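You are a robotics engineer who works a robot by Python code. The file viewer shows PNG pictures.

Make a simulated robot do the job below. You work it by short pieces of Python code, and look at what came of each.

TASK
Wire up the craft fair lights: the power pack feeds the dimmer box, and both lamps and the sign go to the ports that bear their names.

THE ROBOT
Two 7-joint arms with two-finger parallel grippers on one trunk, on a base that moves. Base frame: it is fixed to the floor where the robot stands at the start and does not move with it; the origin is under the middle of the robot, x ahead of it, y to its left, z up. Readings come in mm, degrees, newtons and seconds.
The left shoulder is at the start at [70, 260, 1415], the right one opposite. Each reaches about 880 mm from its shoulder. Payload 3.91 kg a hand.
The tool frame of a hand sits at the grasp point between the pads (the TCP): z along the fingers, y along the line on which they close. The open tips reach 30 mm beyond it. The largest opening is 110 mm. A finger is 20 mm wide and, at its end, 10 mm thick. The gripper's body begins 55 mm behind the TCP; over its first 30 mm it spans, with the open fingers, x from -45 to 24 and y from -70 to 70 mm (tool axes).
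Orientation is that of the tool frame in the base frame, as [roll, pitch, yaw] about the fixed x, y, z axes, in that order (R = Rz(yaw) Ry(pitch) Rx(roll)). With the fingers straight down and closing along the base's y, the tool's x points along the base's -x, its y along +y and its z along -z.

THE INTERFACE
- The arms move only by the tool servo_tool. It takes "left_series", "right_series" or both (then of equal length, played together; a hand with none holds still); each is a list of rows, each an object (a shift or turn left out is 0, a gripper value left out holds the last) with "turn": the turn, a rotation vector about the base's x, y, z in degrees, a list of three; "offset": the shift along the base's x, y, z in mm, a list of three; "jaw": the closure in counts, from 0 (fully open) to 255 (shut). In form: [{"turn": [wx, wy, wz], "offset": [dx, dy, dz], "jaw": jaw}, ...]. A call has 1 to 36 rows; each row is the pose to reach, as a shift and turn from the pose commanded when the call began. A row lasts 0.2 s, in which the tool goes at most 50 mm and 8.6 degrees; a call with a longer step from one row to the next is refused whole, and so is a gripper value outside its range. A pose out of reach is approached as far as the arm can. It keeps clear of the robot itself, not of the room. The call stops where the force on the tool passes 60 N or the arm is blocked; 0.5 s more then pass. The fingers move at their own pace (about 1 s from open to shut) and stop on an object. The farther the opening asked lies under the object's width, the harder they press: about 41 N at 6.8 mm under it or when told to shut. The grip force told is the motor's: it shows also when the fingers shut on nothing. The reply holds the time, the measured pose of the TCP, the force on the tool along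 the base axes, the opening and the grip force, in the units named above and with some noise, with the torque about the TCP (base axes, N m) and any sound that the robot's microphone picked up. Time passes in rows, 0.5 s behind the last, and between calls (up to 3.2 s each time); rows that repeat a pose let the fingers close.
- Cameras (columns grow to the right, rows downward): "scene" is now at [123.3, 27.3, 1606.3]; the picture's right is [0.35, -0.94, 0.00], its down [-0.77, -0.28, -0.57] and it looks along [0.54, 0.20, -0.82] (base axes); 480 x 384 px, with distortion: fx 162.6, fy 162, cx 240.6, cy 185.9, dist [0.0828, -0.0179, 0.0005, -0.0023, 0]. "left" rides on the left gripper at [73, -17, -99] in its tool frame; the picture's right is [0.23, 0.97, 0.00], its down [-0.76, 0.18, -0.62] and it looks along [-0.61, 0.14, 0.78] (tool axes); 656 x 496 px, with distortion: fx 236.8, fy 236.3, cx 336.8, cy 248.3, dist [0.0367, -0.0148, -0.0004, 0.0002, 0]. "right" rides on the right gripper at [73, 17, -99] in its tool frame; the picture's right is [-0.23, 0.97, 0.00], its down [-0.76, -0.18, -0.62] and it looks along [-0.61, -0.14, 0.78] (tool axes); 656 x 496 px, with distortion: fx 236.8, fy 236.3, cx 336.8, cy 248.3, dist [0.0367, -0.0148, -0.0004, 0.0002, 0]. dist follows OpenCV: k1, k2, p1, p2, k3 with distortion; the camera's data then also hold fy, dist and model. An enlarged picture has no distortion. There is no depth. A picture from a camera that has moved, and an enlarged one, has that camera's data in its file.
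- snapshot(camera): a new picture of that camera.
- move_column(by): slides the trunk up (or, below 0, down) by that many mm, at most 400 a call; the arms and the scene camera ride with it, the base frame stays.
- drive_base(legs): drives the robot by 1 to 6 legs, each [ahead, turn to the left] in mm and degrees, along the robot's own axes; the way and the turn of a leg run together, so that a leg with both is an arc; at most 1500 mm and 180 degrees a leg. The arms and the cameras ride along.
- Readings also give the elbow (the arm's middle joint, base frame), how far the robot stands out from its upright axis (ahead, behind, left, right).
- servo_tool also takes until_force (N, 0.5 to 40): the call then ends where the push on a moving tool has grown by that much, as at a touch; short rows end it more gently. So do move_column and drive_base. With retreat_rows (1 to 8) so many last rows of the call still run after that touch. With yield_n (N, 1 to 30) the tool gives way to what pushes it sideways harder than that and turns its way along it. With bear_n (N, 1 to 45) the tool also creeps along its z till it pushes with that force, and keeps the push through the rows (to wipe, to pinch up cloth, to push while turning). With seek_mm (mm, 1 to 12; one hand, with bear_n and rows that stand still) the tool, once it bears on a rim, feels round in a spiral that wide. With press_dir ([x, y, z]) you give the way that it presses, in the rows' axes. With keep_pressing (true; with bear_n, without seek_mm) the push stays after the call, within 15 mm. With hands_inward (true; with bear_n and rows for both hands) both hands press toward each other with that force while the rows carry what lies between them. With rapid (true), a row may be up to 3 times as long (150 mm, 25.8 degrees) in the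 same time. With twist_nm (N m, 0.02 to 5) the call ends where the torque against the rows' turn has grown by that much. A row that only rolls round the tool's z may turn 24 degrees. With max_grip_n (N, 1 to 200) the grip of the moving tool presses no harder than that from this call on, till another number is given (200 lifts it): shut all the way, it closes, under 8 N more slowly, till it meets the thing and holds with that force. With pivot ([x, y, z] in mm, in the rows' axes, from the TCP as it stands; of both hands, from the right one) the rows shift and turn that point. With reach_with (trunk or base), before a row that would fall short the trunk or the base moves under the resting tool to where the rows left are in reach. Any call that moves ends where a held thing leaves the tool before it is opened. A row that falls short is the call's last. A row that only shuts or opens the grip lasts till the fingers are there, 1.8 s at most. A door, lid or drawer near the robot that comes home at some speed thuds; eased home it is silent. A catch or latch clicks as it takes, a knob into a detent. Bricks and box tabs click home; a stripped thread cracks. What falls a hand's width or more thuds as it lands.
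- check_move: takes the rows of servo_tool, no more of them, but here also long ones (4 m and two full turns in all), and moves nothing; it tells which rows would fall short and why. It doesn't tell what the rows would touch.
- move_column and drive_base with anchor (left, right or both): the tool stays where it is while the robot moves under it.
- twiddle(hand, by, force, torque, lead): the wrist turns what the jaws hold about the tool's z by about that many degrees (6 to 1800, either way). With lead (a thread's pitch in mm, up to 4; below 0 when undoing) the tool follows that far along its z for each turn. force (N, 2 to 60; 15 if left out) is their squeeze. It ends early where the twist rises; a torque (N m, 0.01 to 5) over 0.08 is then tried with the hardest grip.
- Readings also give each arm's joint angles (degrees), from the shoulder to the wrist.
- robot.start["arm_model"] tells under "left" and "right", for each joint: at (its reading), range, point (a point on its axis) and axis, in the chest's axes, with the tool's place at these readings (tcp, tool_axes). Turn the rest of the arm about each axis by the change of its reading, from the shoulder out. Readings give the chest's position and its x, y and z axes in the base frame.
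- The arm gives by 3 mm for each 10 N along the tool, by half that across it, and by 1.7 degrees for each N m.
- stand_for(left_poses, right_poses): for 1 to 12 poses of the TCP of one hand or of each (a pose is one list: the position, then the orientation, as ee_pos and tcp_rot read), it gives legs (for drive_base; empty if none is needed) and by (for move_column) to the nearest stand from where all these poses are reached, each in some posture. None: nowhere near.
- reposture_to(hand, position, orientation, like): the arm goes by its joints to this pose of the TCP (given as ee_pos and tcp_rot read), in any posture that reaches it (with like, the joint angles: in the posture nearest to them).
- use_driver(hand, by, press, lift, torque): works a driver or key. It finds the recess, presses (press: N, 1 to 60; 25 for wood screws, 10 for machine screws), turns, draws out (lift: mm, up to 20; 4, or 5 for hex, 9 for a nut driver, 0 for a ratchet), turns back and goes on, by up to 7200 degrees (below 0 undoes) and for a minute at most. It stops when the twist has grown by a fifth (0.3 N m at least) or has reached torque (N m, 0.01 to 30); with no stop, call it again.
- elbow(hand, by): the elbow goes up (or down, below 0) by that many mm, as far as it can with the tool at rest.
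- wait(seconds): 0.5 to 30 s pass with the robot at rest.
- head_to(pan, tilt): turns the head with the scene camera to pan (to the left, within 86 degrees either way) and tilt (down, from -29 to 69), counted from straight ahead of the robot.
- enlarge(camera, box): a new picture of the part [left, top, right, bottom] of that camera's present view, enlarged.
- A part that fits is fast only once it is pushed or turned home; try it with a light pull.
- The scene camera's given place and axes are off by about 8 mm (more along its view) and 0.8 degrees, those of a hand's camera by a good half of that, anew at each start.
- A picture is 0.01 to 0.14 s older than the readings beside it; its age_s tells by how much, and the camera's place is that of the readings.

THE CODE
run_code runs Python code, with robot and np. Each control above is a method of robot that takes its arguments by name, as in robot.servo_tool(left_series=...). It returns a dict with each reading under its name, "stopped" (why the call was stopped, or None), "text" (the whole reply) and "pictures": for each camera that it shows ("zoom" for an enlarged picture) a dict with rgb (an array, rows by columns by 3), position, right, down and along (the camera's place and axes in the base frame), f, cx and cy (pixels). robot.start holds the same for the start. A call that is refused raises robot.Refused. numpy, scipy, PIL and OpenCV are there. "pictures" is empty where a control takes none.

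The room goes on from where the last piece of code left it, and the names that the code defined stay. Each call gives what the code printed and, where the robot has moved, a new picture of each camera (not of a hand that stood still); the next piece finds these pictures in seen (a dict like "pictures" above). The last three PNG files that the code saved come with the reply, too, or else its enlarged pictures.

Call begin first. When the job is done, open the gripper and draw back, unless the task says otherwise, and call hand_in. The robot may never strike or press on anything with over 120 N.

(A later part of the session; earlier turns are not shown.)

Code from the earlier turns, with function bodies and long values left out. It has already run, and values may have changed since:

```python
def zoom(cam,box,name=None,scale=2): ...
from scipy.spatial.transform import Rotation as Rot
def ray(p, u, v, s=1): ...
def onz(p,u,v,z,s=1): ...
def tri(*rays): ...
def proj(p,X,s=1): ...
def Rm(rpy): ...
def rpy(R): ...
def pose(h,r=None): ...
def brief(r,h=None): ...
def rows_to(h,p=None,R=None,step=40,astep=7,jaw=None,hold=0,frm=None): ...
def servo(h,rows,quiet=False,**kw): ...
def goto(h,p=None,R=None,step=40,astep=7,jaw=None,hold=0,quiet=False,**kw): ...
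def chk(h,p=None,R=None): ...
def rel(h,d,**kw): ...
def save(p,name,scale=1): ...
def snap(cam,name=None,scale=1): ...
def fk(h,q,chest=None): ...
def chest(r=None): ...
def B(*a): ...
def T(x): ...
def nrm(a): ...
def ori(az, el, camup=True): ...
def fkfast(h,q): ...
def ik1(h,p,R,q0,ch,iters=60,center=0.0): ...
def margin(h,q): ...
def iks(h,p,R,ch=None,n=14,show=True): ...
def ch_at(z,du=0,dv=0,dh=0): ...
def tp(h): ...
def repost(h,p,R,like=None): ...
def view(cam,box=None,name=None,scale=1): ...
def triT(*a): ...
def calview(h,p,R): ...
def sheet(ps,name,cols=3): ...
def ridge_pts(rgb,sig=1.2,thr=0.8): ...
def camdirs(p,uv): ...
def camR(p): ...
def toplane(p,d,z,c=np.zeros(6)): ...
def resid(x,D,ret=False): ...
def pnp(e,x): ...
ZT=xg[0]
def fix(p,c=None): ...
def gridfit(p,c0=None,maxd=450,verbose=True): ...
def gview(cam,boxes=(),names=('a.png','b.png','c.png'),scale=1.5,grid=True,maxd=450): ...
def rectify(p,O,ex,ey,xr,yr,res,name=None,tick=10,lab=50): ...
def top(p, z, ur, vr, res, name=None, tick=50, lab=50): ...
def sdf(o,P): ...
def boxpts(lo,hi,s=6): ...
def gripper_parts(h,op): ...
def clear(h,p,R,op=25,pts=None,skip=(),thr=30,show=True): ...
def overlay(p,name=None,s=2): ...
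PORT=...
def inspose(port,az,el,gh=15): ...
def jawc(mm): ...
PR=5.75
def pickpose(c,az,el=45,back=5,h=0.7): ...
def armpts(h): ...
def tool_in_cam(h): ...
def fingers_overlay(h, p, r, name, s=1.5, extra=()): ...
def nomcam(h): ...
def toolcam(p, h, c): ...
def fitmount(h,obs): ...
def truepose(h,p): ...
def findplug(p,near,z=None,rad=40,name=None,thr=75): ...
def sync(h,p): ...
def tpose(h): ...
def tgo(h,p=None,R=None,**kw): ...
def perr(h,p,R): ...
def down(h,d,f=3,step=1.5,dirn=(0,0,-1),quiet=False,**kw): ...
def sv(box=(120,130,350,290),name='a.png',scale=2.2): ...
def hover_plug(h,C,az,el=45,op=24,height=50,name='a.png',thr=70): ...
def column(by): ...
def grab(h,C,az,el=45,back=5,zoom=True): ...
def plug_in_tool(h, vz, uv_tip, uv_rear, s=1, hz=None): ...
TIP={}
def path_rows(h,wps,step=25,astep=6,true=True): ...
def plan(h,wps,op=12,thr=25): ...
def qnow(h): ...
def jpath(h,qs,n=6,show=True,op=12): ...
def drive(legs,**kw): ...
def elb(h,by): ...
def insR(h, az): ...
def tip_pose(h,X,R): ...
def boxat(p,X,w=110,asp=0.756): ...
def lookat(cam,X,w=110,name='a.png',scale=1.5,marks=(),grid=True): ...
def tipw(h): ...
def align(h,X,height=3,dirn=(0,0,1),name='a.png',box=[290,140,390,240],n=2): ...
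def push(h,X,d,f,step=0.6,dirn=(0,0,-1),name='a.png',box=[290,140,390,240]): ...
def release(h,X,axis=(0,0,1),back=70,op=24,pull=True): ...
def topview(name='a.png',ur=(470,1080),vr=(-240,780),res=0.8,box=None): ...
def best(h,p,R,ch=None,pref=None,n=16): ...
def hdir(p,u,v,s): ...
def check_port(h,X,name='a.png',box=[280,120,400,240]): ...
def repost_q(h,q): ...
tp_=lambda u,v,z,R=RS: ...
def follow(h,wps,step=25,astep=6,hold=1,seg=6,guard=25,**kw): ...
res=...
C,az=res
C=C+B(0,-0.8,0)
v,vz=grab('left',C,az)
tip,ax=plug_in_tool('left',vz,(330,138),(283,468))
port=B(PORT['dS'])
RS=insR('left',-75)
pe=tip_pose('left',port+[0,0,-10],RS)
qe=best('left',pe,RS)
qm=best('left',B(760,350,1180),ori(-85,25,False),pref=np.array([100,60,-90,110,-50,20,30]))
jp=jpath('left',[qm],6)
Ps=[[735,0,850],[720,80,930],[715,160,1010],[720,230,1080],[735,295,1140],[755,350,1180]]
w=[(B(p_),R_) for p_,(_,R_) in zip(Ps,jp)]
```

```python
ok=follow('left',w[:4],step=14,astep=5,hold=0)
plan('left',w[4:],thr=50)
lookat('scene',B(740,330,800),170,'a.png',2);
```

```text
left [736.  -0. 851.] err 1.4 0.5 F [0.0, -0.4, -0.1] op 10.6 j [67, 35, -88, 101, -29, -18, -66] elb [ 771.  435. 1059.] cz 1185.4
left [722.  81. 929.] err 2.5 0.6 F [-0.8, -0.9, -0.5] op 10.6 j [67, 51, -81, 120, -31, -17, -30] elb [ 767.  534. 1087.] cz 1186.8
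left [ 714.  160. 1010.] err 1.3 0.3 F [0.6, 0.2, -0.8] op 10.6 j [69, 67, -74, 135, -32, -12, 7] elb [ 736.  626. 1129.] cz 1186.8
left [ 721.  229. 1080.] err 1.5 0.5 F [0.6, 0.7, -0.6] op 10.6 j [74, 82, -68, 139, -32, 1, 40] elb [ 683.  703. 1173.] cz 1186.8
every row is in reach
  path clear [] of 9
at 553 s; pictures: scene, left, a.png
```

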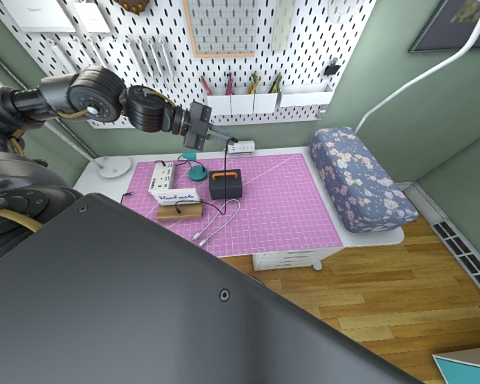

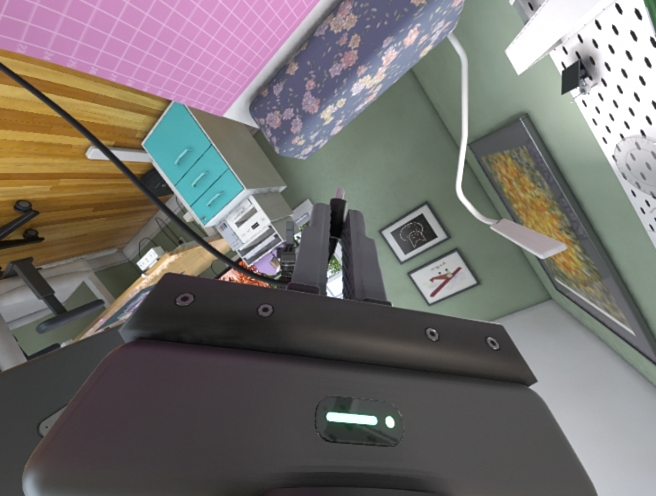

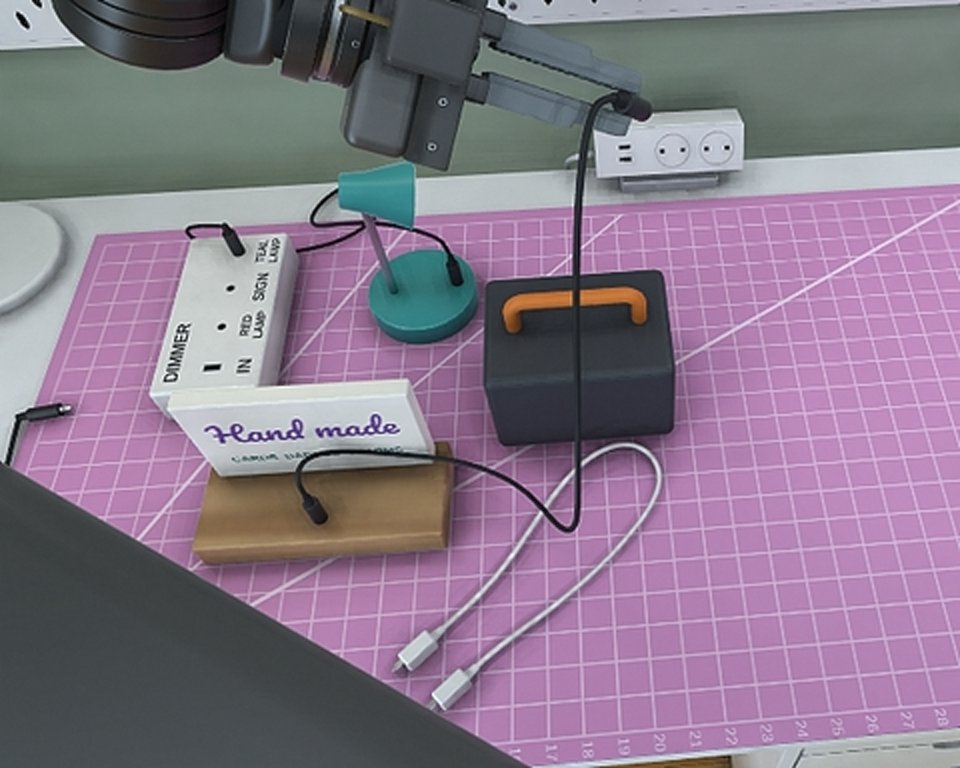

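```python
w=[(B(745,295,1140),jp[4][1]),(B(800,335,1160),jp[5][1]),(B(840,370,1090),ori(-85,30,False))]
plan('left',w,thr=50)
ok=follow('left',w,step=12,astep=5,hold=0)
lookat('scene',B(780,380,800),150,'a.png',2);
```

```text
every row is in reach
  path clear [] of 14
left [ 746.  294. 1138.] err 2.6 0.2 F [0.1, -0.4, 0.0] op 10.6 j [78, 93, -62, 135, -33, 17, 69] elb [ 628.  746. 1196.] cz 1186.8
left [ 799.  335. 1162.] err 2.0 0.4 F [0.6, 0.7, -0.5] op 10.6 j [79, 94, -59, 124, -39, 26, 90] elb [ 618.  752. 1201.] cz 1186.8
left [ 839.  370. 1089.] err 1.9 0.3 F [-0.3, -0.4, -0.8] op 10.6 j [72, 94, -64, 114, -39, 30, 77] elb [ 620.  750. 1200.] cz 1186.8
at 560 s; pictures: scene, left, a.png
```

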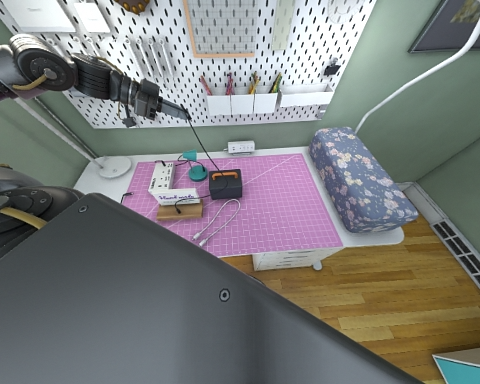

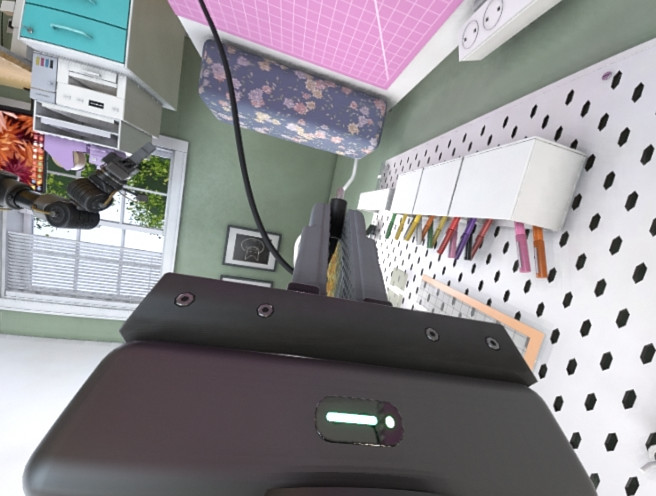

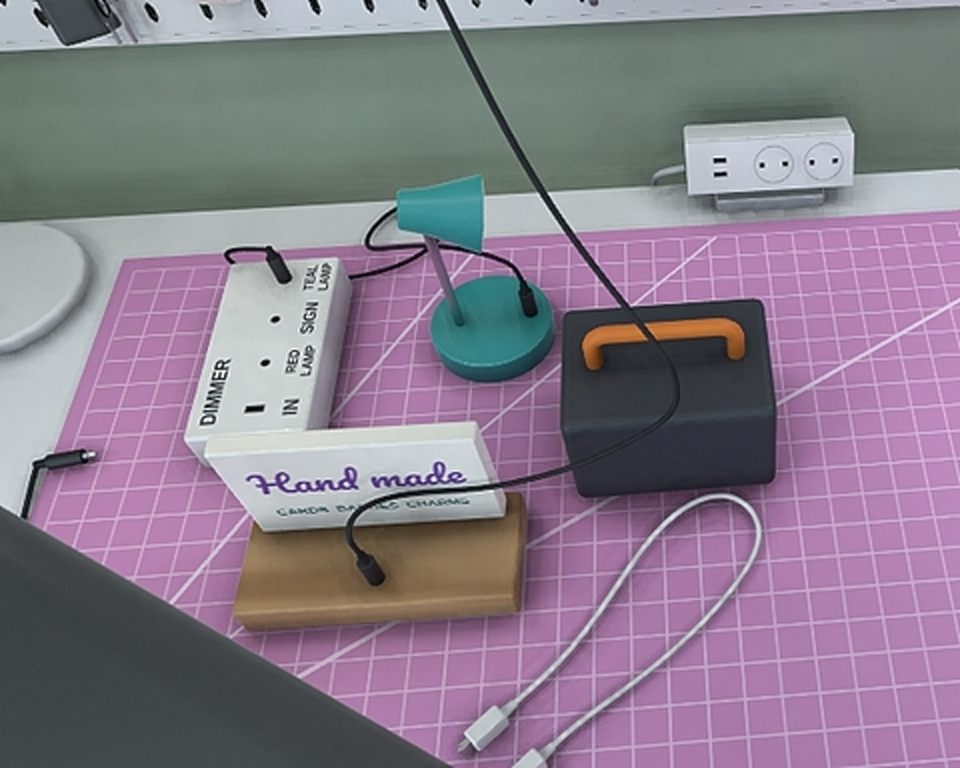

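```python
w=[(B(835,490,1100),ori(-80,35,False)),(B(835,540,1010),ori(-78,40,False))]
plan('left',w,thr=50)
ok=follow('left',w,step=12,astep=5,hold=0)
lookat('scene',B(780,400,800),150,'a.png',2);
```

```text
every row is in reach
  path clear [] of 12
left [ 837.  489. 1100.] err 1.8 0.3 F [-1.0, 0.6, 0.1] op 10.6 j [77, 105, -66, 108, -51, 40, 66] elb [ 559.  785. 1213.] cz 1186.9
left [ 836.  539. 1009.] err 1.4 0.3 F [1.5, 0.4, -1.5] op 10.6 j [72, 108, -79, 104, -43, 38, 57] elb [ 548.  788. 1215.] cz 1186.9
at 566 s; pictures: scene, left, a.png
```

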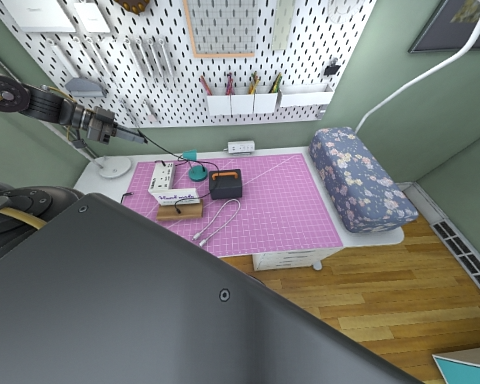

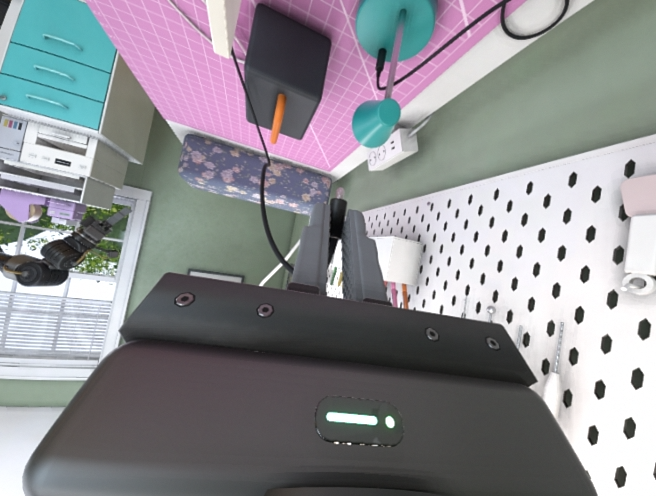

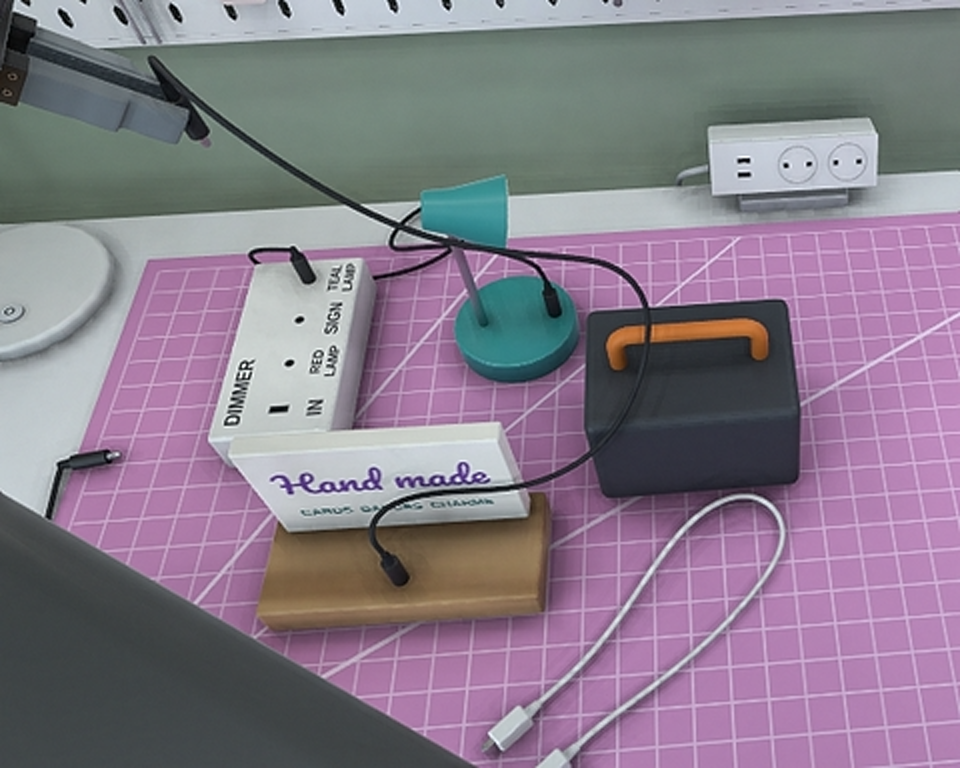

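```python
tl=lambda u,v,z,R=RS:(tip_pose('left',B(u,v,z),R),R)
w=[tl(835,600,880),tl(850,630,820)]
plan('left',w,thr=50)
ok=follow('left',w,step=10,astep=5,hold=0)
lookat('scene',B(800,460,800),160,'a.png',2);
```

```text
every row is in reach
  path clear [] of 9
left [829. 620. 925.] err 2.2 0.2 F [-0.1, -0.6, -1.1] op 10.6 j [68, 109, -92, 94, -34, 40, 47] elb [ 541.  789. 1216.] cz 1182.3
left [843. 651. 864.] err 1.3 0.1 F [0.2, -0.3, -1.2] op 10.6 j [67, 102, -104, 82, -23, 46, 45] elb [ 574.  779. 1194.] cz 1182.3
at 572 s; pictures: scene, left, a.png
```

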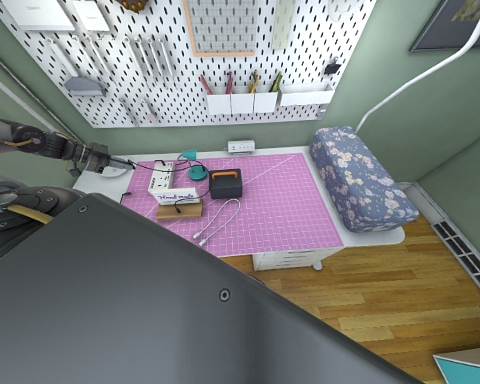

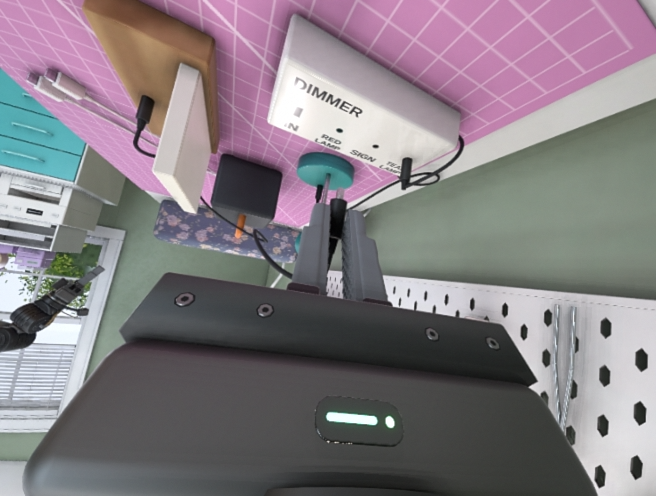

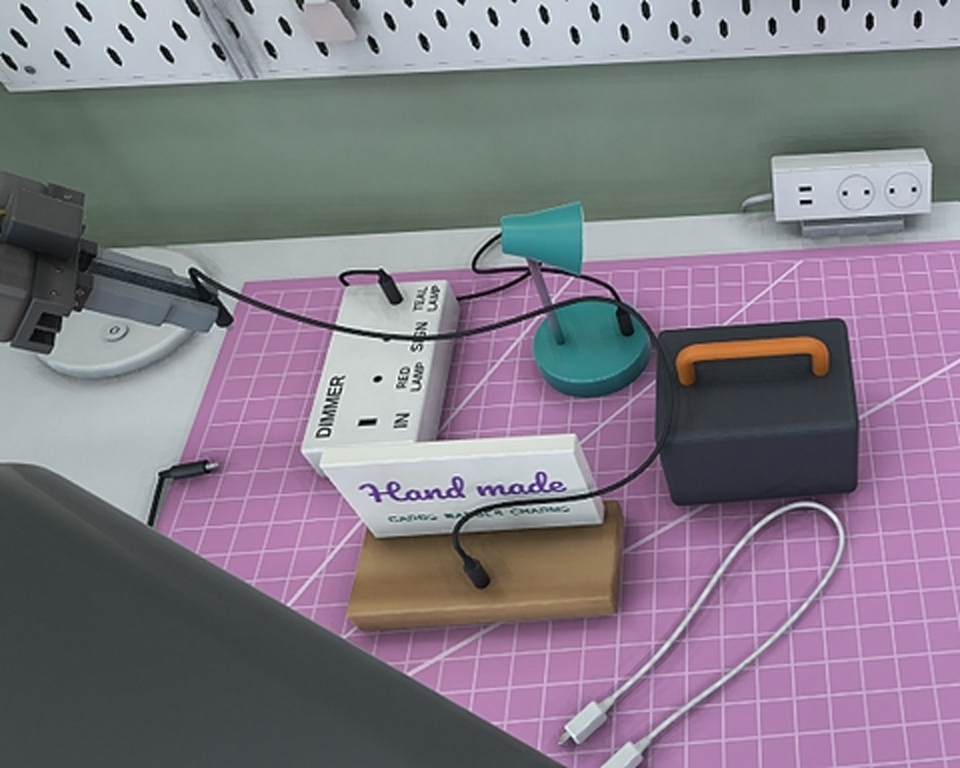

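```python
v,=gview('left');sync('left',v)
w=[tl(900,600,775),tl(*(np.array(PORT['dS'])+[0,0,14]))]
plan('left',w+[tl(*(np.array(PORT['dS'])+[0,0,-10]))],thr=50)
ok=follow('left',w,step=8,astep=5,hold=1)
vz=check_port('left',port,box=[270,100,410,240])
lookat('scene',B(830,460,780),140,'b.png',2);
```

```text
gridfit left [ 1.18 -1.17 -0.32 -0.06 -0.01 -0.01] n 601 573 med 0.14
every row is in reach
  path clear [((6.2, 8), ('finger', 'dimmer')), ((46.4, 8), ('finger', 'table'))] of 8
left [897. 623. 819.] err 3.0 0.5 F [-0.6, 0.2, -0.6] op 10.6 j [67, 90, -112, 71, -12, 48, 52] elb [ 632.  746. 1163.] cz 1182.3
left [905. 583. 792.] err 1.2 0.3 F [-0.3, -0.7, 0.0] op 10.6 j [64, 86, -112, 72, -5, 43, 58] elb [ 654.  726. 1146.] cz 1182.3
gridfit left [-0.11 -0.51  0.34  0.05 -0.01 -0.05] n 400 258 med 0.1
 tip-port [-1.39 -0.34 13.87] axis [-0.01 -0.01 -1.  ]
mark [528.5 369.2]
mark [499.  469.2]
at 577 s; pictures: scene, left, a.png, b.png
```

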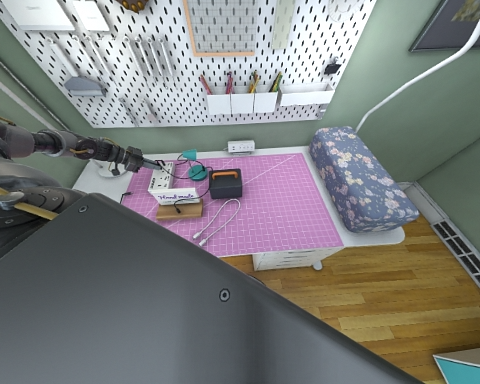

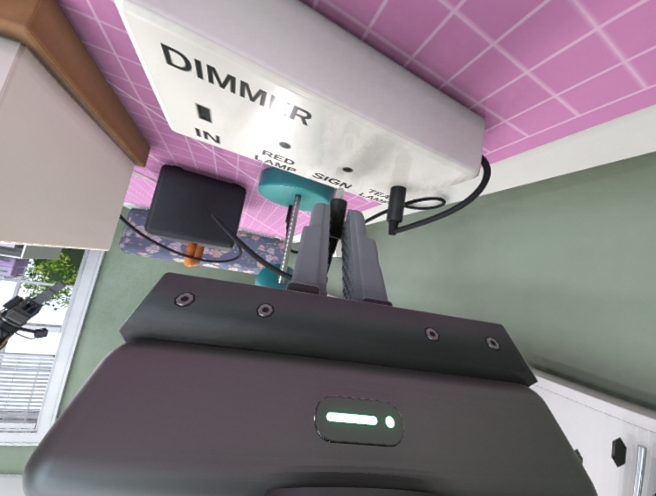

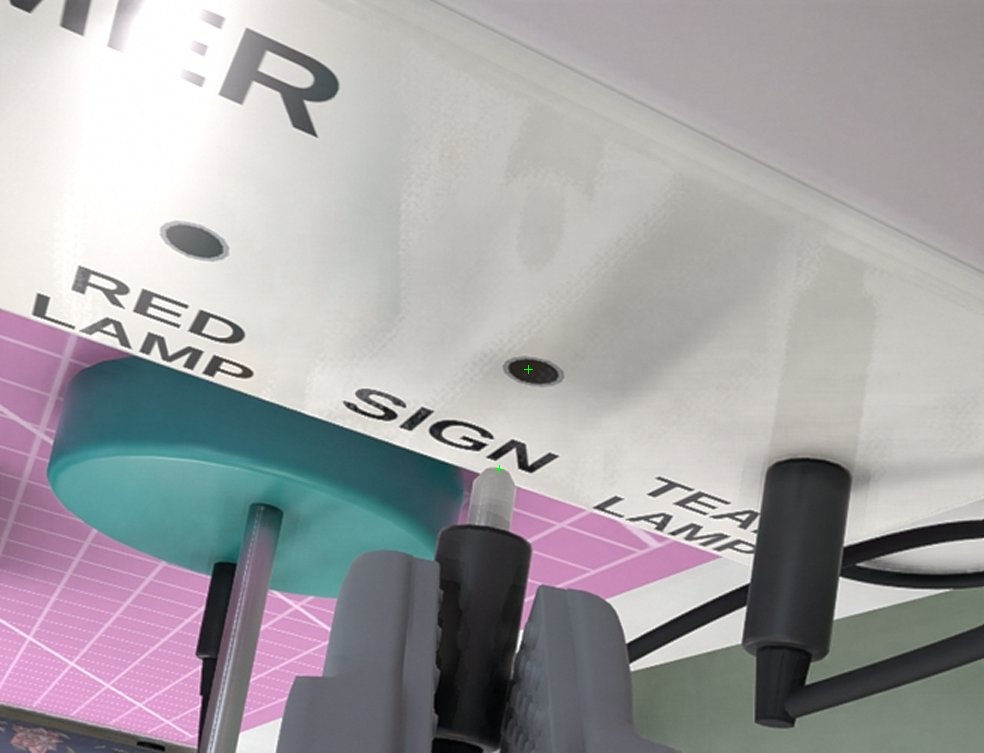

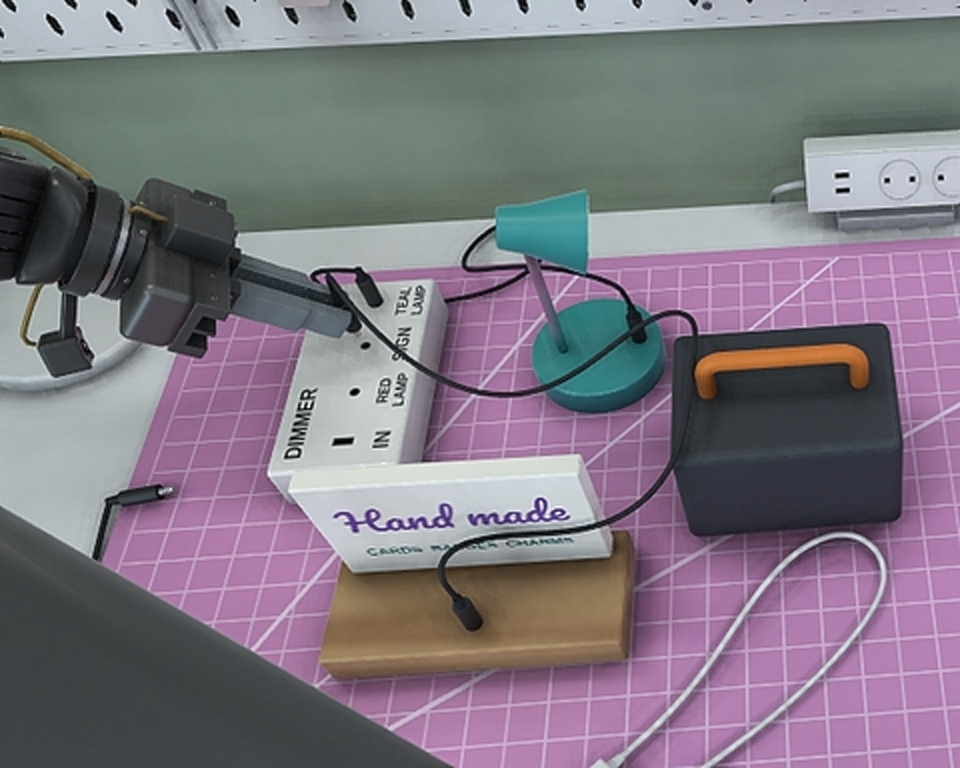

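```python
port=onz(vz,534,370.5,733.2,1.5);print(T(port),'red',T(onz(vz,195,241.5,733.2,1.5)))
port=0.5*(port+B(PORT['dS']))+B(0.15,0,0)
vz2=align('left',port,n=3,name='b.png')
r=push('left',port,13,6)
```

```text
[912.75 561.21 733.2 ] red [868.57 560.93 733.2 ]
gridfit left [ 0.65 -0.4  -0.11  0.11 -0.05 -0.06] n 474 270 med 0.11
 tip-port [-0.34 -0.25  2.95] axis [-0.01 -0.   -1.  ] [-0.8, -0.1, 0.2]
mark [511.7 327.7]
mark [501.6 358. ]
stopped F [ 1.3 -0.7 -0.5] op 10.6 []
gridfit left [ 1.77 -0.76  0.56  0.05 -0.05 -0.16] n 480 237 med 0.1
 tip-port [ 0.24  0.01 -4.11] axis [-0.   -0.01 -1.  ]
at 582 s; pictures: scene, left, b.png, a.png
```

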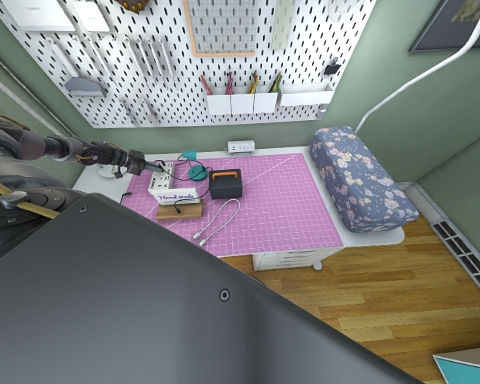

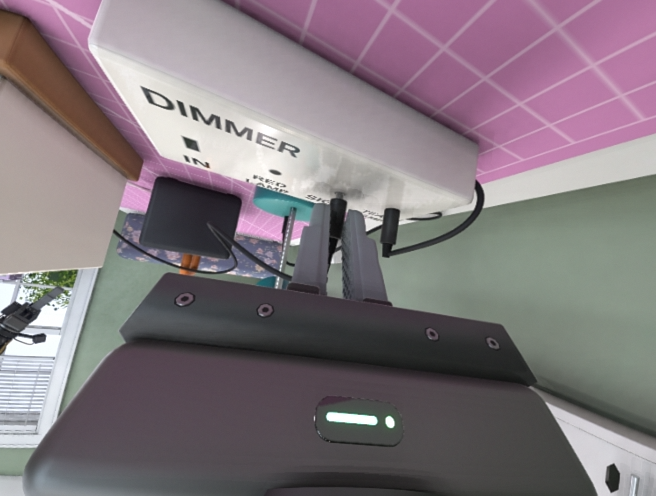

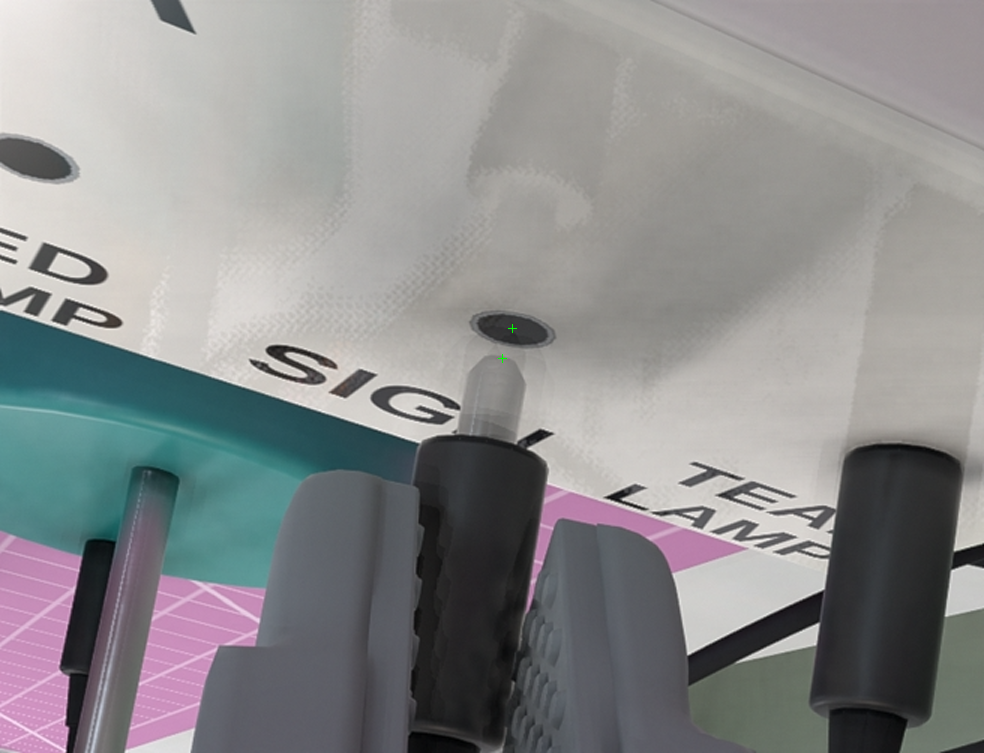

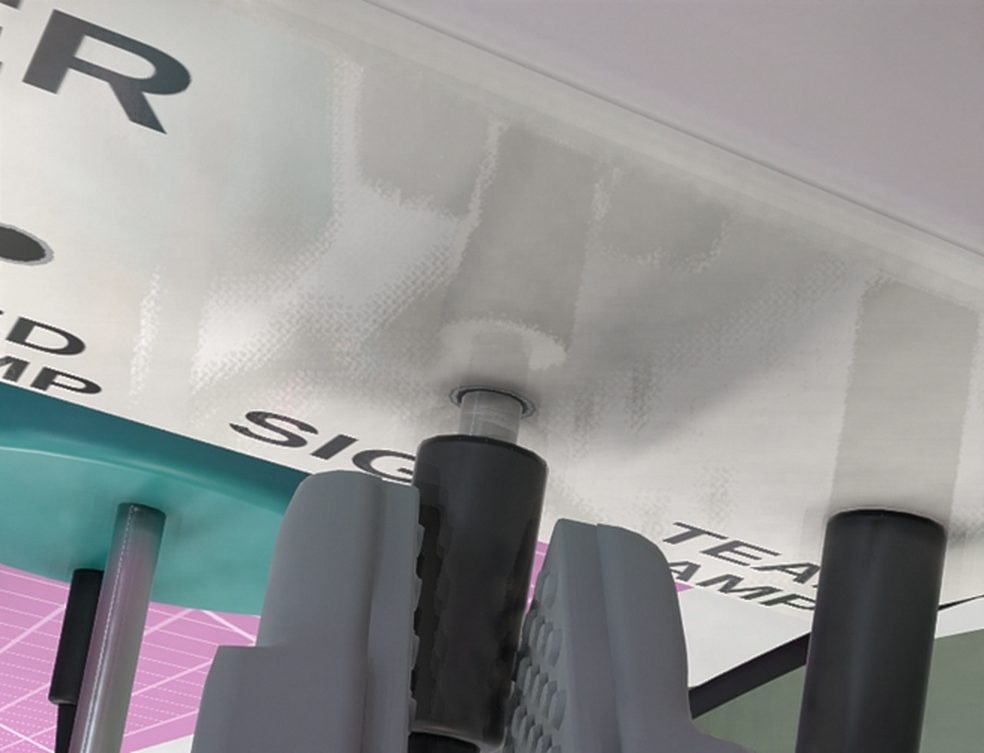

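```python
r=push('left',port,13,20,name='b.png')
if 'snap' in r['text']:
    release('left',port,op=22)
    lookat('left',port+[0,0,15],150,'a.png')
    lookat('scene',B(830,500,760),170,'c.png',2);
```

```text
ran out F [ 0.1  0.9 17.6] op 10.6 ['heard: snap']
gridfit left [ 0.36 -0.42  0.18  0.11 -0.16 -0.09] n 452 282 med 0.1
 tip-port [ 0.18 -0.02 -9.71] axis [ 0.01 -0.01 -1.  ]
eased F [-0.1 -0.4  0.4] tip [ 0.1  0.1 -9.6]
pull held [ 0.2 -0.2  0.8] tip [ 0.1  0.4 -9.7] []
reseat True [0.3 1.1 0.1] tip [ 0.2  0.3 -9.7] []
backed None [ 0.   0.6 -0.2] []
gridfit left [ 0.26 -0.86  0.39 -0.02  0.08 -0.03] n 508 420 med 0.12
at 598 s; pictures: scene, left, b.png, a.png, c.png
```

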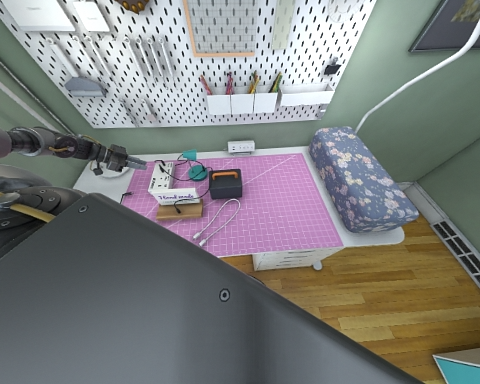

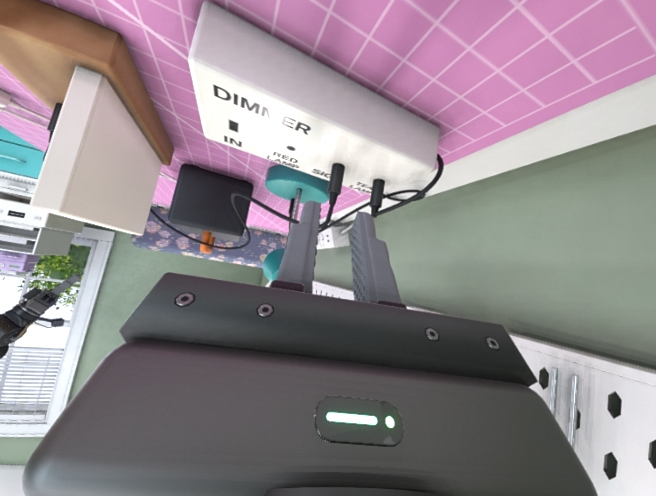

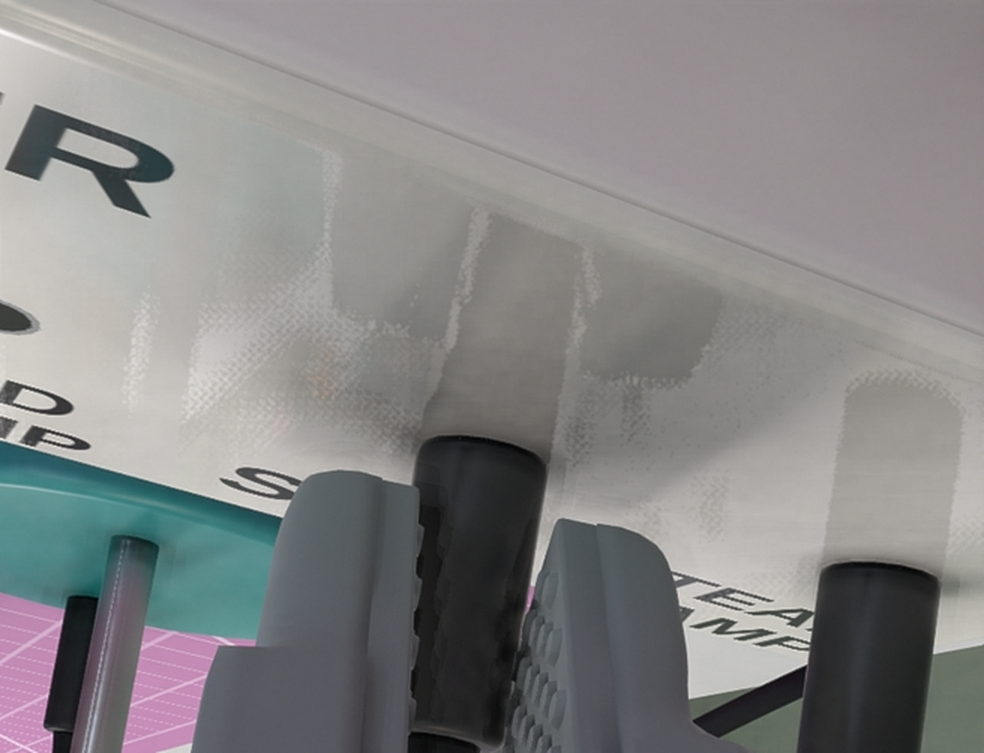

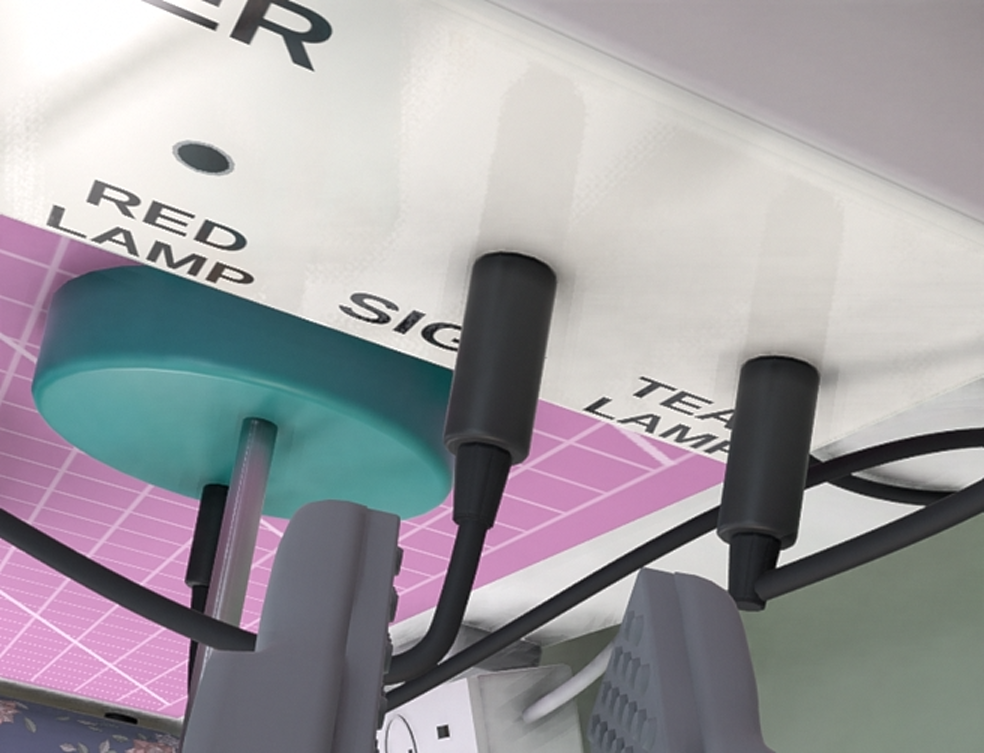

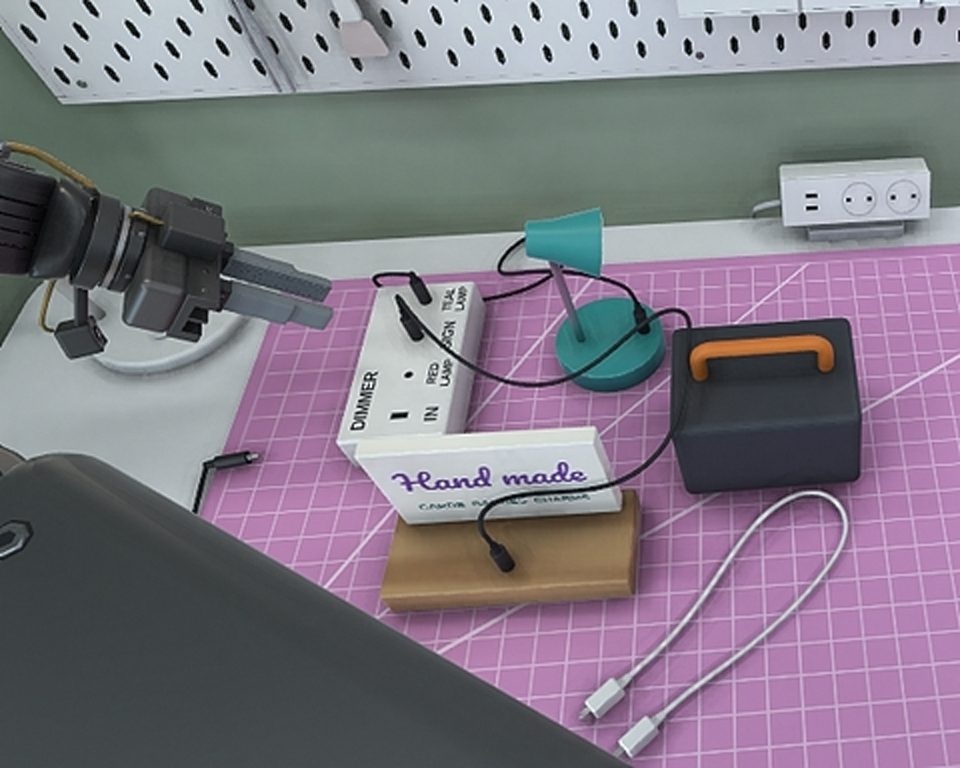

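```python
C=B(816,714,ZT+PR);p,R=pickpose(C,-80)
q=best('left',p,R,pref=np.array([60,90,-100,70,-20,40,-120]));clear('left',p,R,24,np.array(fk('left',q,chest())[2]),thr=80)
P0,R0=tpose('left')
def roll(R,deg): return R@Rot.from_euler('z',deg,degrees=True).as_matrix()
Rb=ori(-75,45,False)
for sg in (1,-1):
    w=[(B(840,700,900),Rb),(None,roll(Rb,sg*60)),(None,roll(Rb,sg*120)),(None,roll(Rb,sg*170))]
    plan('left',w,24,thr=60)
```

```text
best margin 33 [  -3.   73.  -72.   35.   41.   68. -103.] elbow [ 607.  731. 1048.]
   clear [(0.7, 'finger', 'table'), (36.5, 'palm', 'wlampbase'), (37.5, 'box', 'table'), (50.2, 'palm', 'table'), (61.2, 'box', 'wlampbase'), (63.6, 'finger', 'wlampbase'), (67.8, 'wrist', 'lwall')]
every row is in reach
  path clear [] of 36
every row is in reach
  path clear [] of 36
at 598 s; pictures: scene
```

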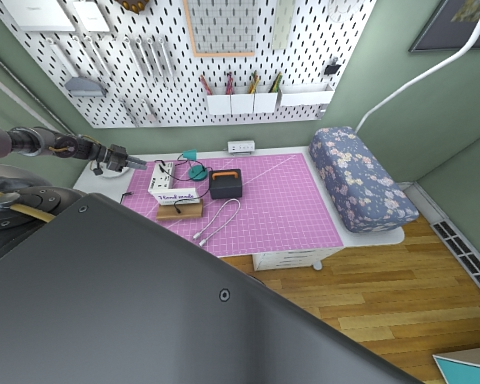

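```python
w=[(B(840,700,900),Rb),(None,roll(Rb,60)),(None,roll(Rb,120)),(None,roll(Rb,170))]
ok=follow('left',w,step=20,astep=8,hold=0)
w=[(p+[0,0,50],R)];plan('left',w+[(p+[0,0,2],R)],24,thr=50)
if ok: ok=follow('left',w,step=15,hold=0)
if ok: res=hover_plug('left',C,-80);clear('left',*tpose('left'),pts=armpts('left'),thr=90)
```

```text
left [840. 700. 899.] err 1.1 0.2 F [-0.2, 0.9, -0.1] op 22.4 j [62, 105, -97, 76, -30, 54, 40] elb [ 561.  779. 1211.] cz 1183.7
left [841. 699. 900.] err 2.1 0.3 F [-0.6, -0.2, 0.3] op 22.4 j [51, 105, -94, 77, -18, 55, -13] elb [ 568.  778. 1227.] cz 1186.6
left [841. 699. 900.] err 0.5 0.4 F [0.5, 0.2, -0.1] op 22.4 j [35, 105, -88, 78, -1, 56, -63] elb [ 581.  768. 1243.] cz 1186.6
left [841. 699. 900.] err 0.1 0.2 F [-0.3, -0.6, -0.1] op 22.4 j [23, 105, -85, 77, 14, 55, -104] elb [ 592.  758. 1250.] cz 1186.6
every row is in reach
  path clear [((2.7, 9), ('finger', 'table')), ((38.0, 9), ('palm', 'wlampbase')), ((39.5, 9), ('box', 'table'))] of 9
left [813. 733. 770.] err 1.8 0.3 F [0.4, -0.8, 0.5] op 22.4 j [2, 79, -88, 37, 64, 62, -84] elb [ 613.  740. 1078.] cz 1182.5
left pos [673.0, 861.9, 773.4] rot [-179.8, -44.7, -70.0] F [-0.4, -0.1, 0.1] T [0.02, -0.02, 0.01] open 24.2 gf 0.3
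    j [4.2, 79.5, -91.6, 38.3, 64.7, 60.3, -83.4] elb [478.3, 835.2, 1082.7]
    ["left joints allow a turn about the tool's z of: [100.0, -360.0]"]
gridfit left [-0.2   0.97  1.31  0.22  0.03  0.08] n 936 962 med 0.12
plug [813.7 714.8 698.6] az -82.4 len 30.9 wid 11.3
   clear [(51.0, 'finger', 'table'), (53.2, 'fore', 'lwall')]
   clear [(51.0, 'finger', 'table'), (53.2, 'fore', 'lwall'), (66.4, 'wrist', 'lwall'), (81.9, 'palm', 'wlampbase'), (84.3, 'finger', 'wlampbase'), (87.9, 'box', 'table'), (88.4, 'box', 'wlampbase')]
at 611 s; pictures: scene, left, b.png, a.png
```

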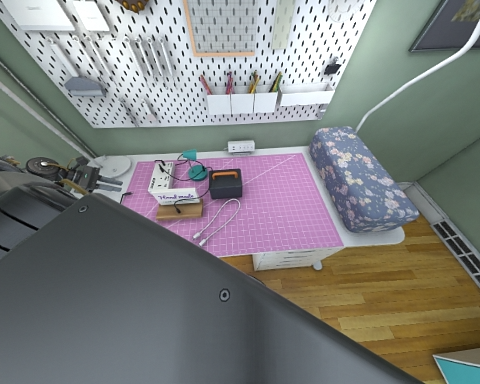

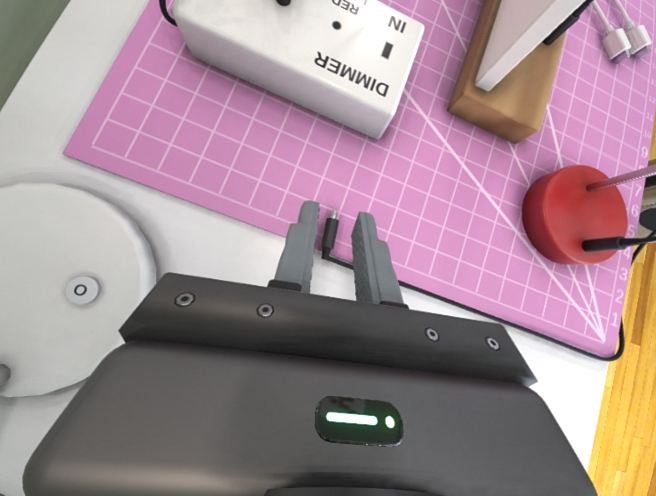

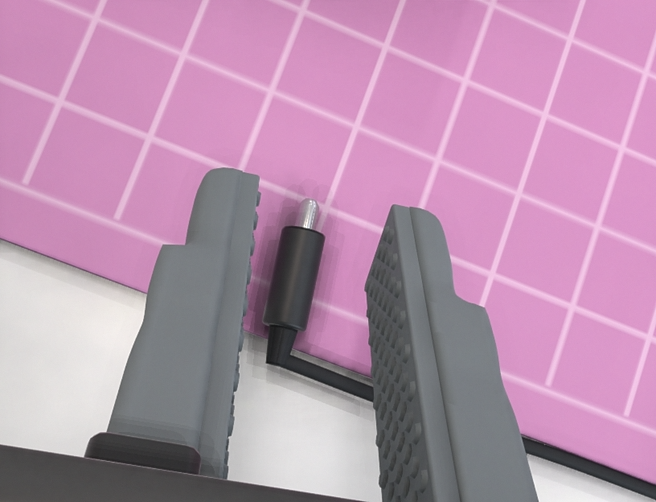

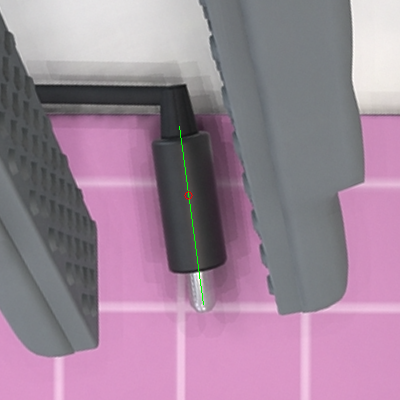

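```python
C,az=res;C=C+B(0,-0.5,0)
v,vz=grab('left',C,az)
r=servo('left',[{'offset':(B(-1,-2,6)*i).tolist()} for i in range(1,9)])
gb=view('left',[290,160,390,260],'b.png',1)
```

```text
gridfit left [-2.22  1.18  1.51  0.33  0.01  0.12] n 1084 1117 med 0.11
  err(table frame) [-0.1 -0.  -1.4] [-0.  -0.1 -0. ]
touch: True [-0.3, 0.0, 0.4]
  err(table frame) [ 0.9 -1.7 -1.3] [-0.2  0.4  0. ]
left pos [670.8, 861.8, 720.8] rot [179.4, -44.8, -71.9] F [-0.5, 0.0, 1.2] T [0.01, 0.02, 0.02] open 10.7 gf 40.7
    j [-0.1, 69.1, -75.0, 25.0, 51.2, 74.0, -94.5] elb [471.9, 812.3, 1018.8]
    ["left joints allow a turn about the tool's z of: [80.0, -360.0]"]
gridfit left [-1.11  2.72  1.75  0.15  0.07  0.09] n 1107 1094 med 0.1
left pos [666.7, 844.9, 769.5] rot [179.5, -44.8, -71.9] F [-0.8, -1.4, 0.2] T [0.03, 0.03, -0.01] open 10.7 gf 40.4
    j [19.5, 79.0, -115.8, 39.3, 72.5, 53.7, -79.9] elb [491.6, 827.5, 1086.1]
    ["left joints allow a turn about the tool's z of: [100.0, -280.0]"]
at 620 s; pictures: scene, left, a.png, b.png
```

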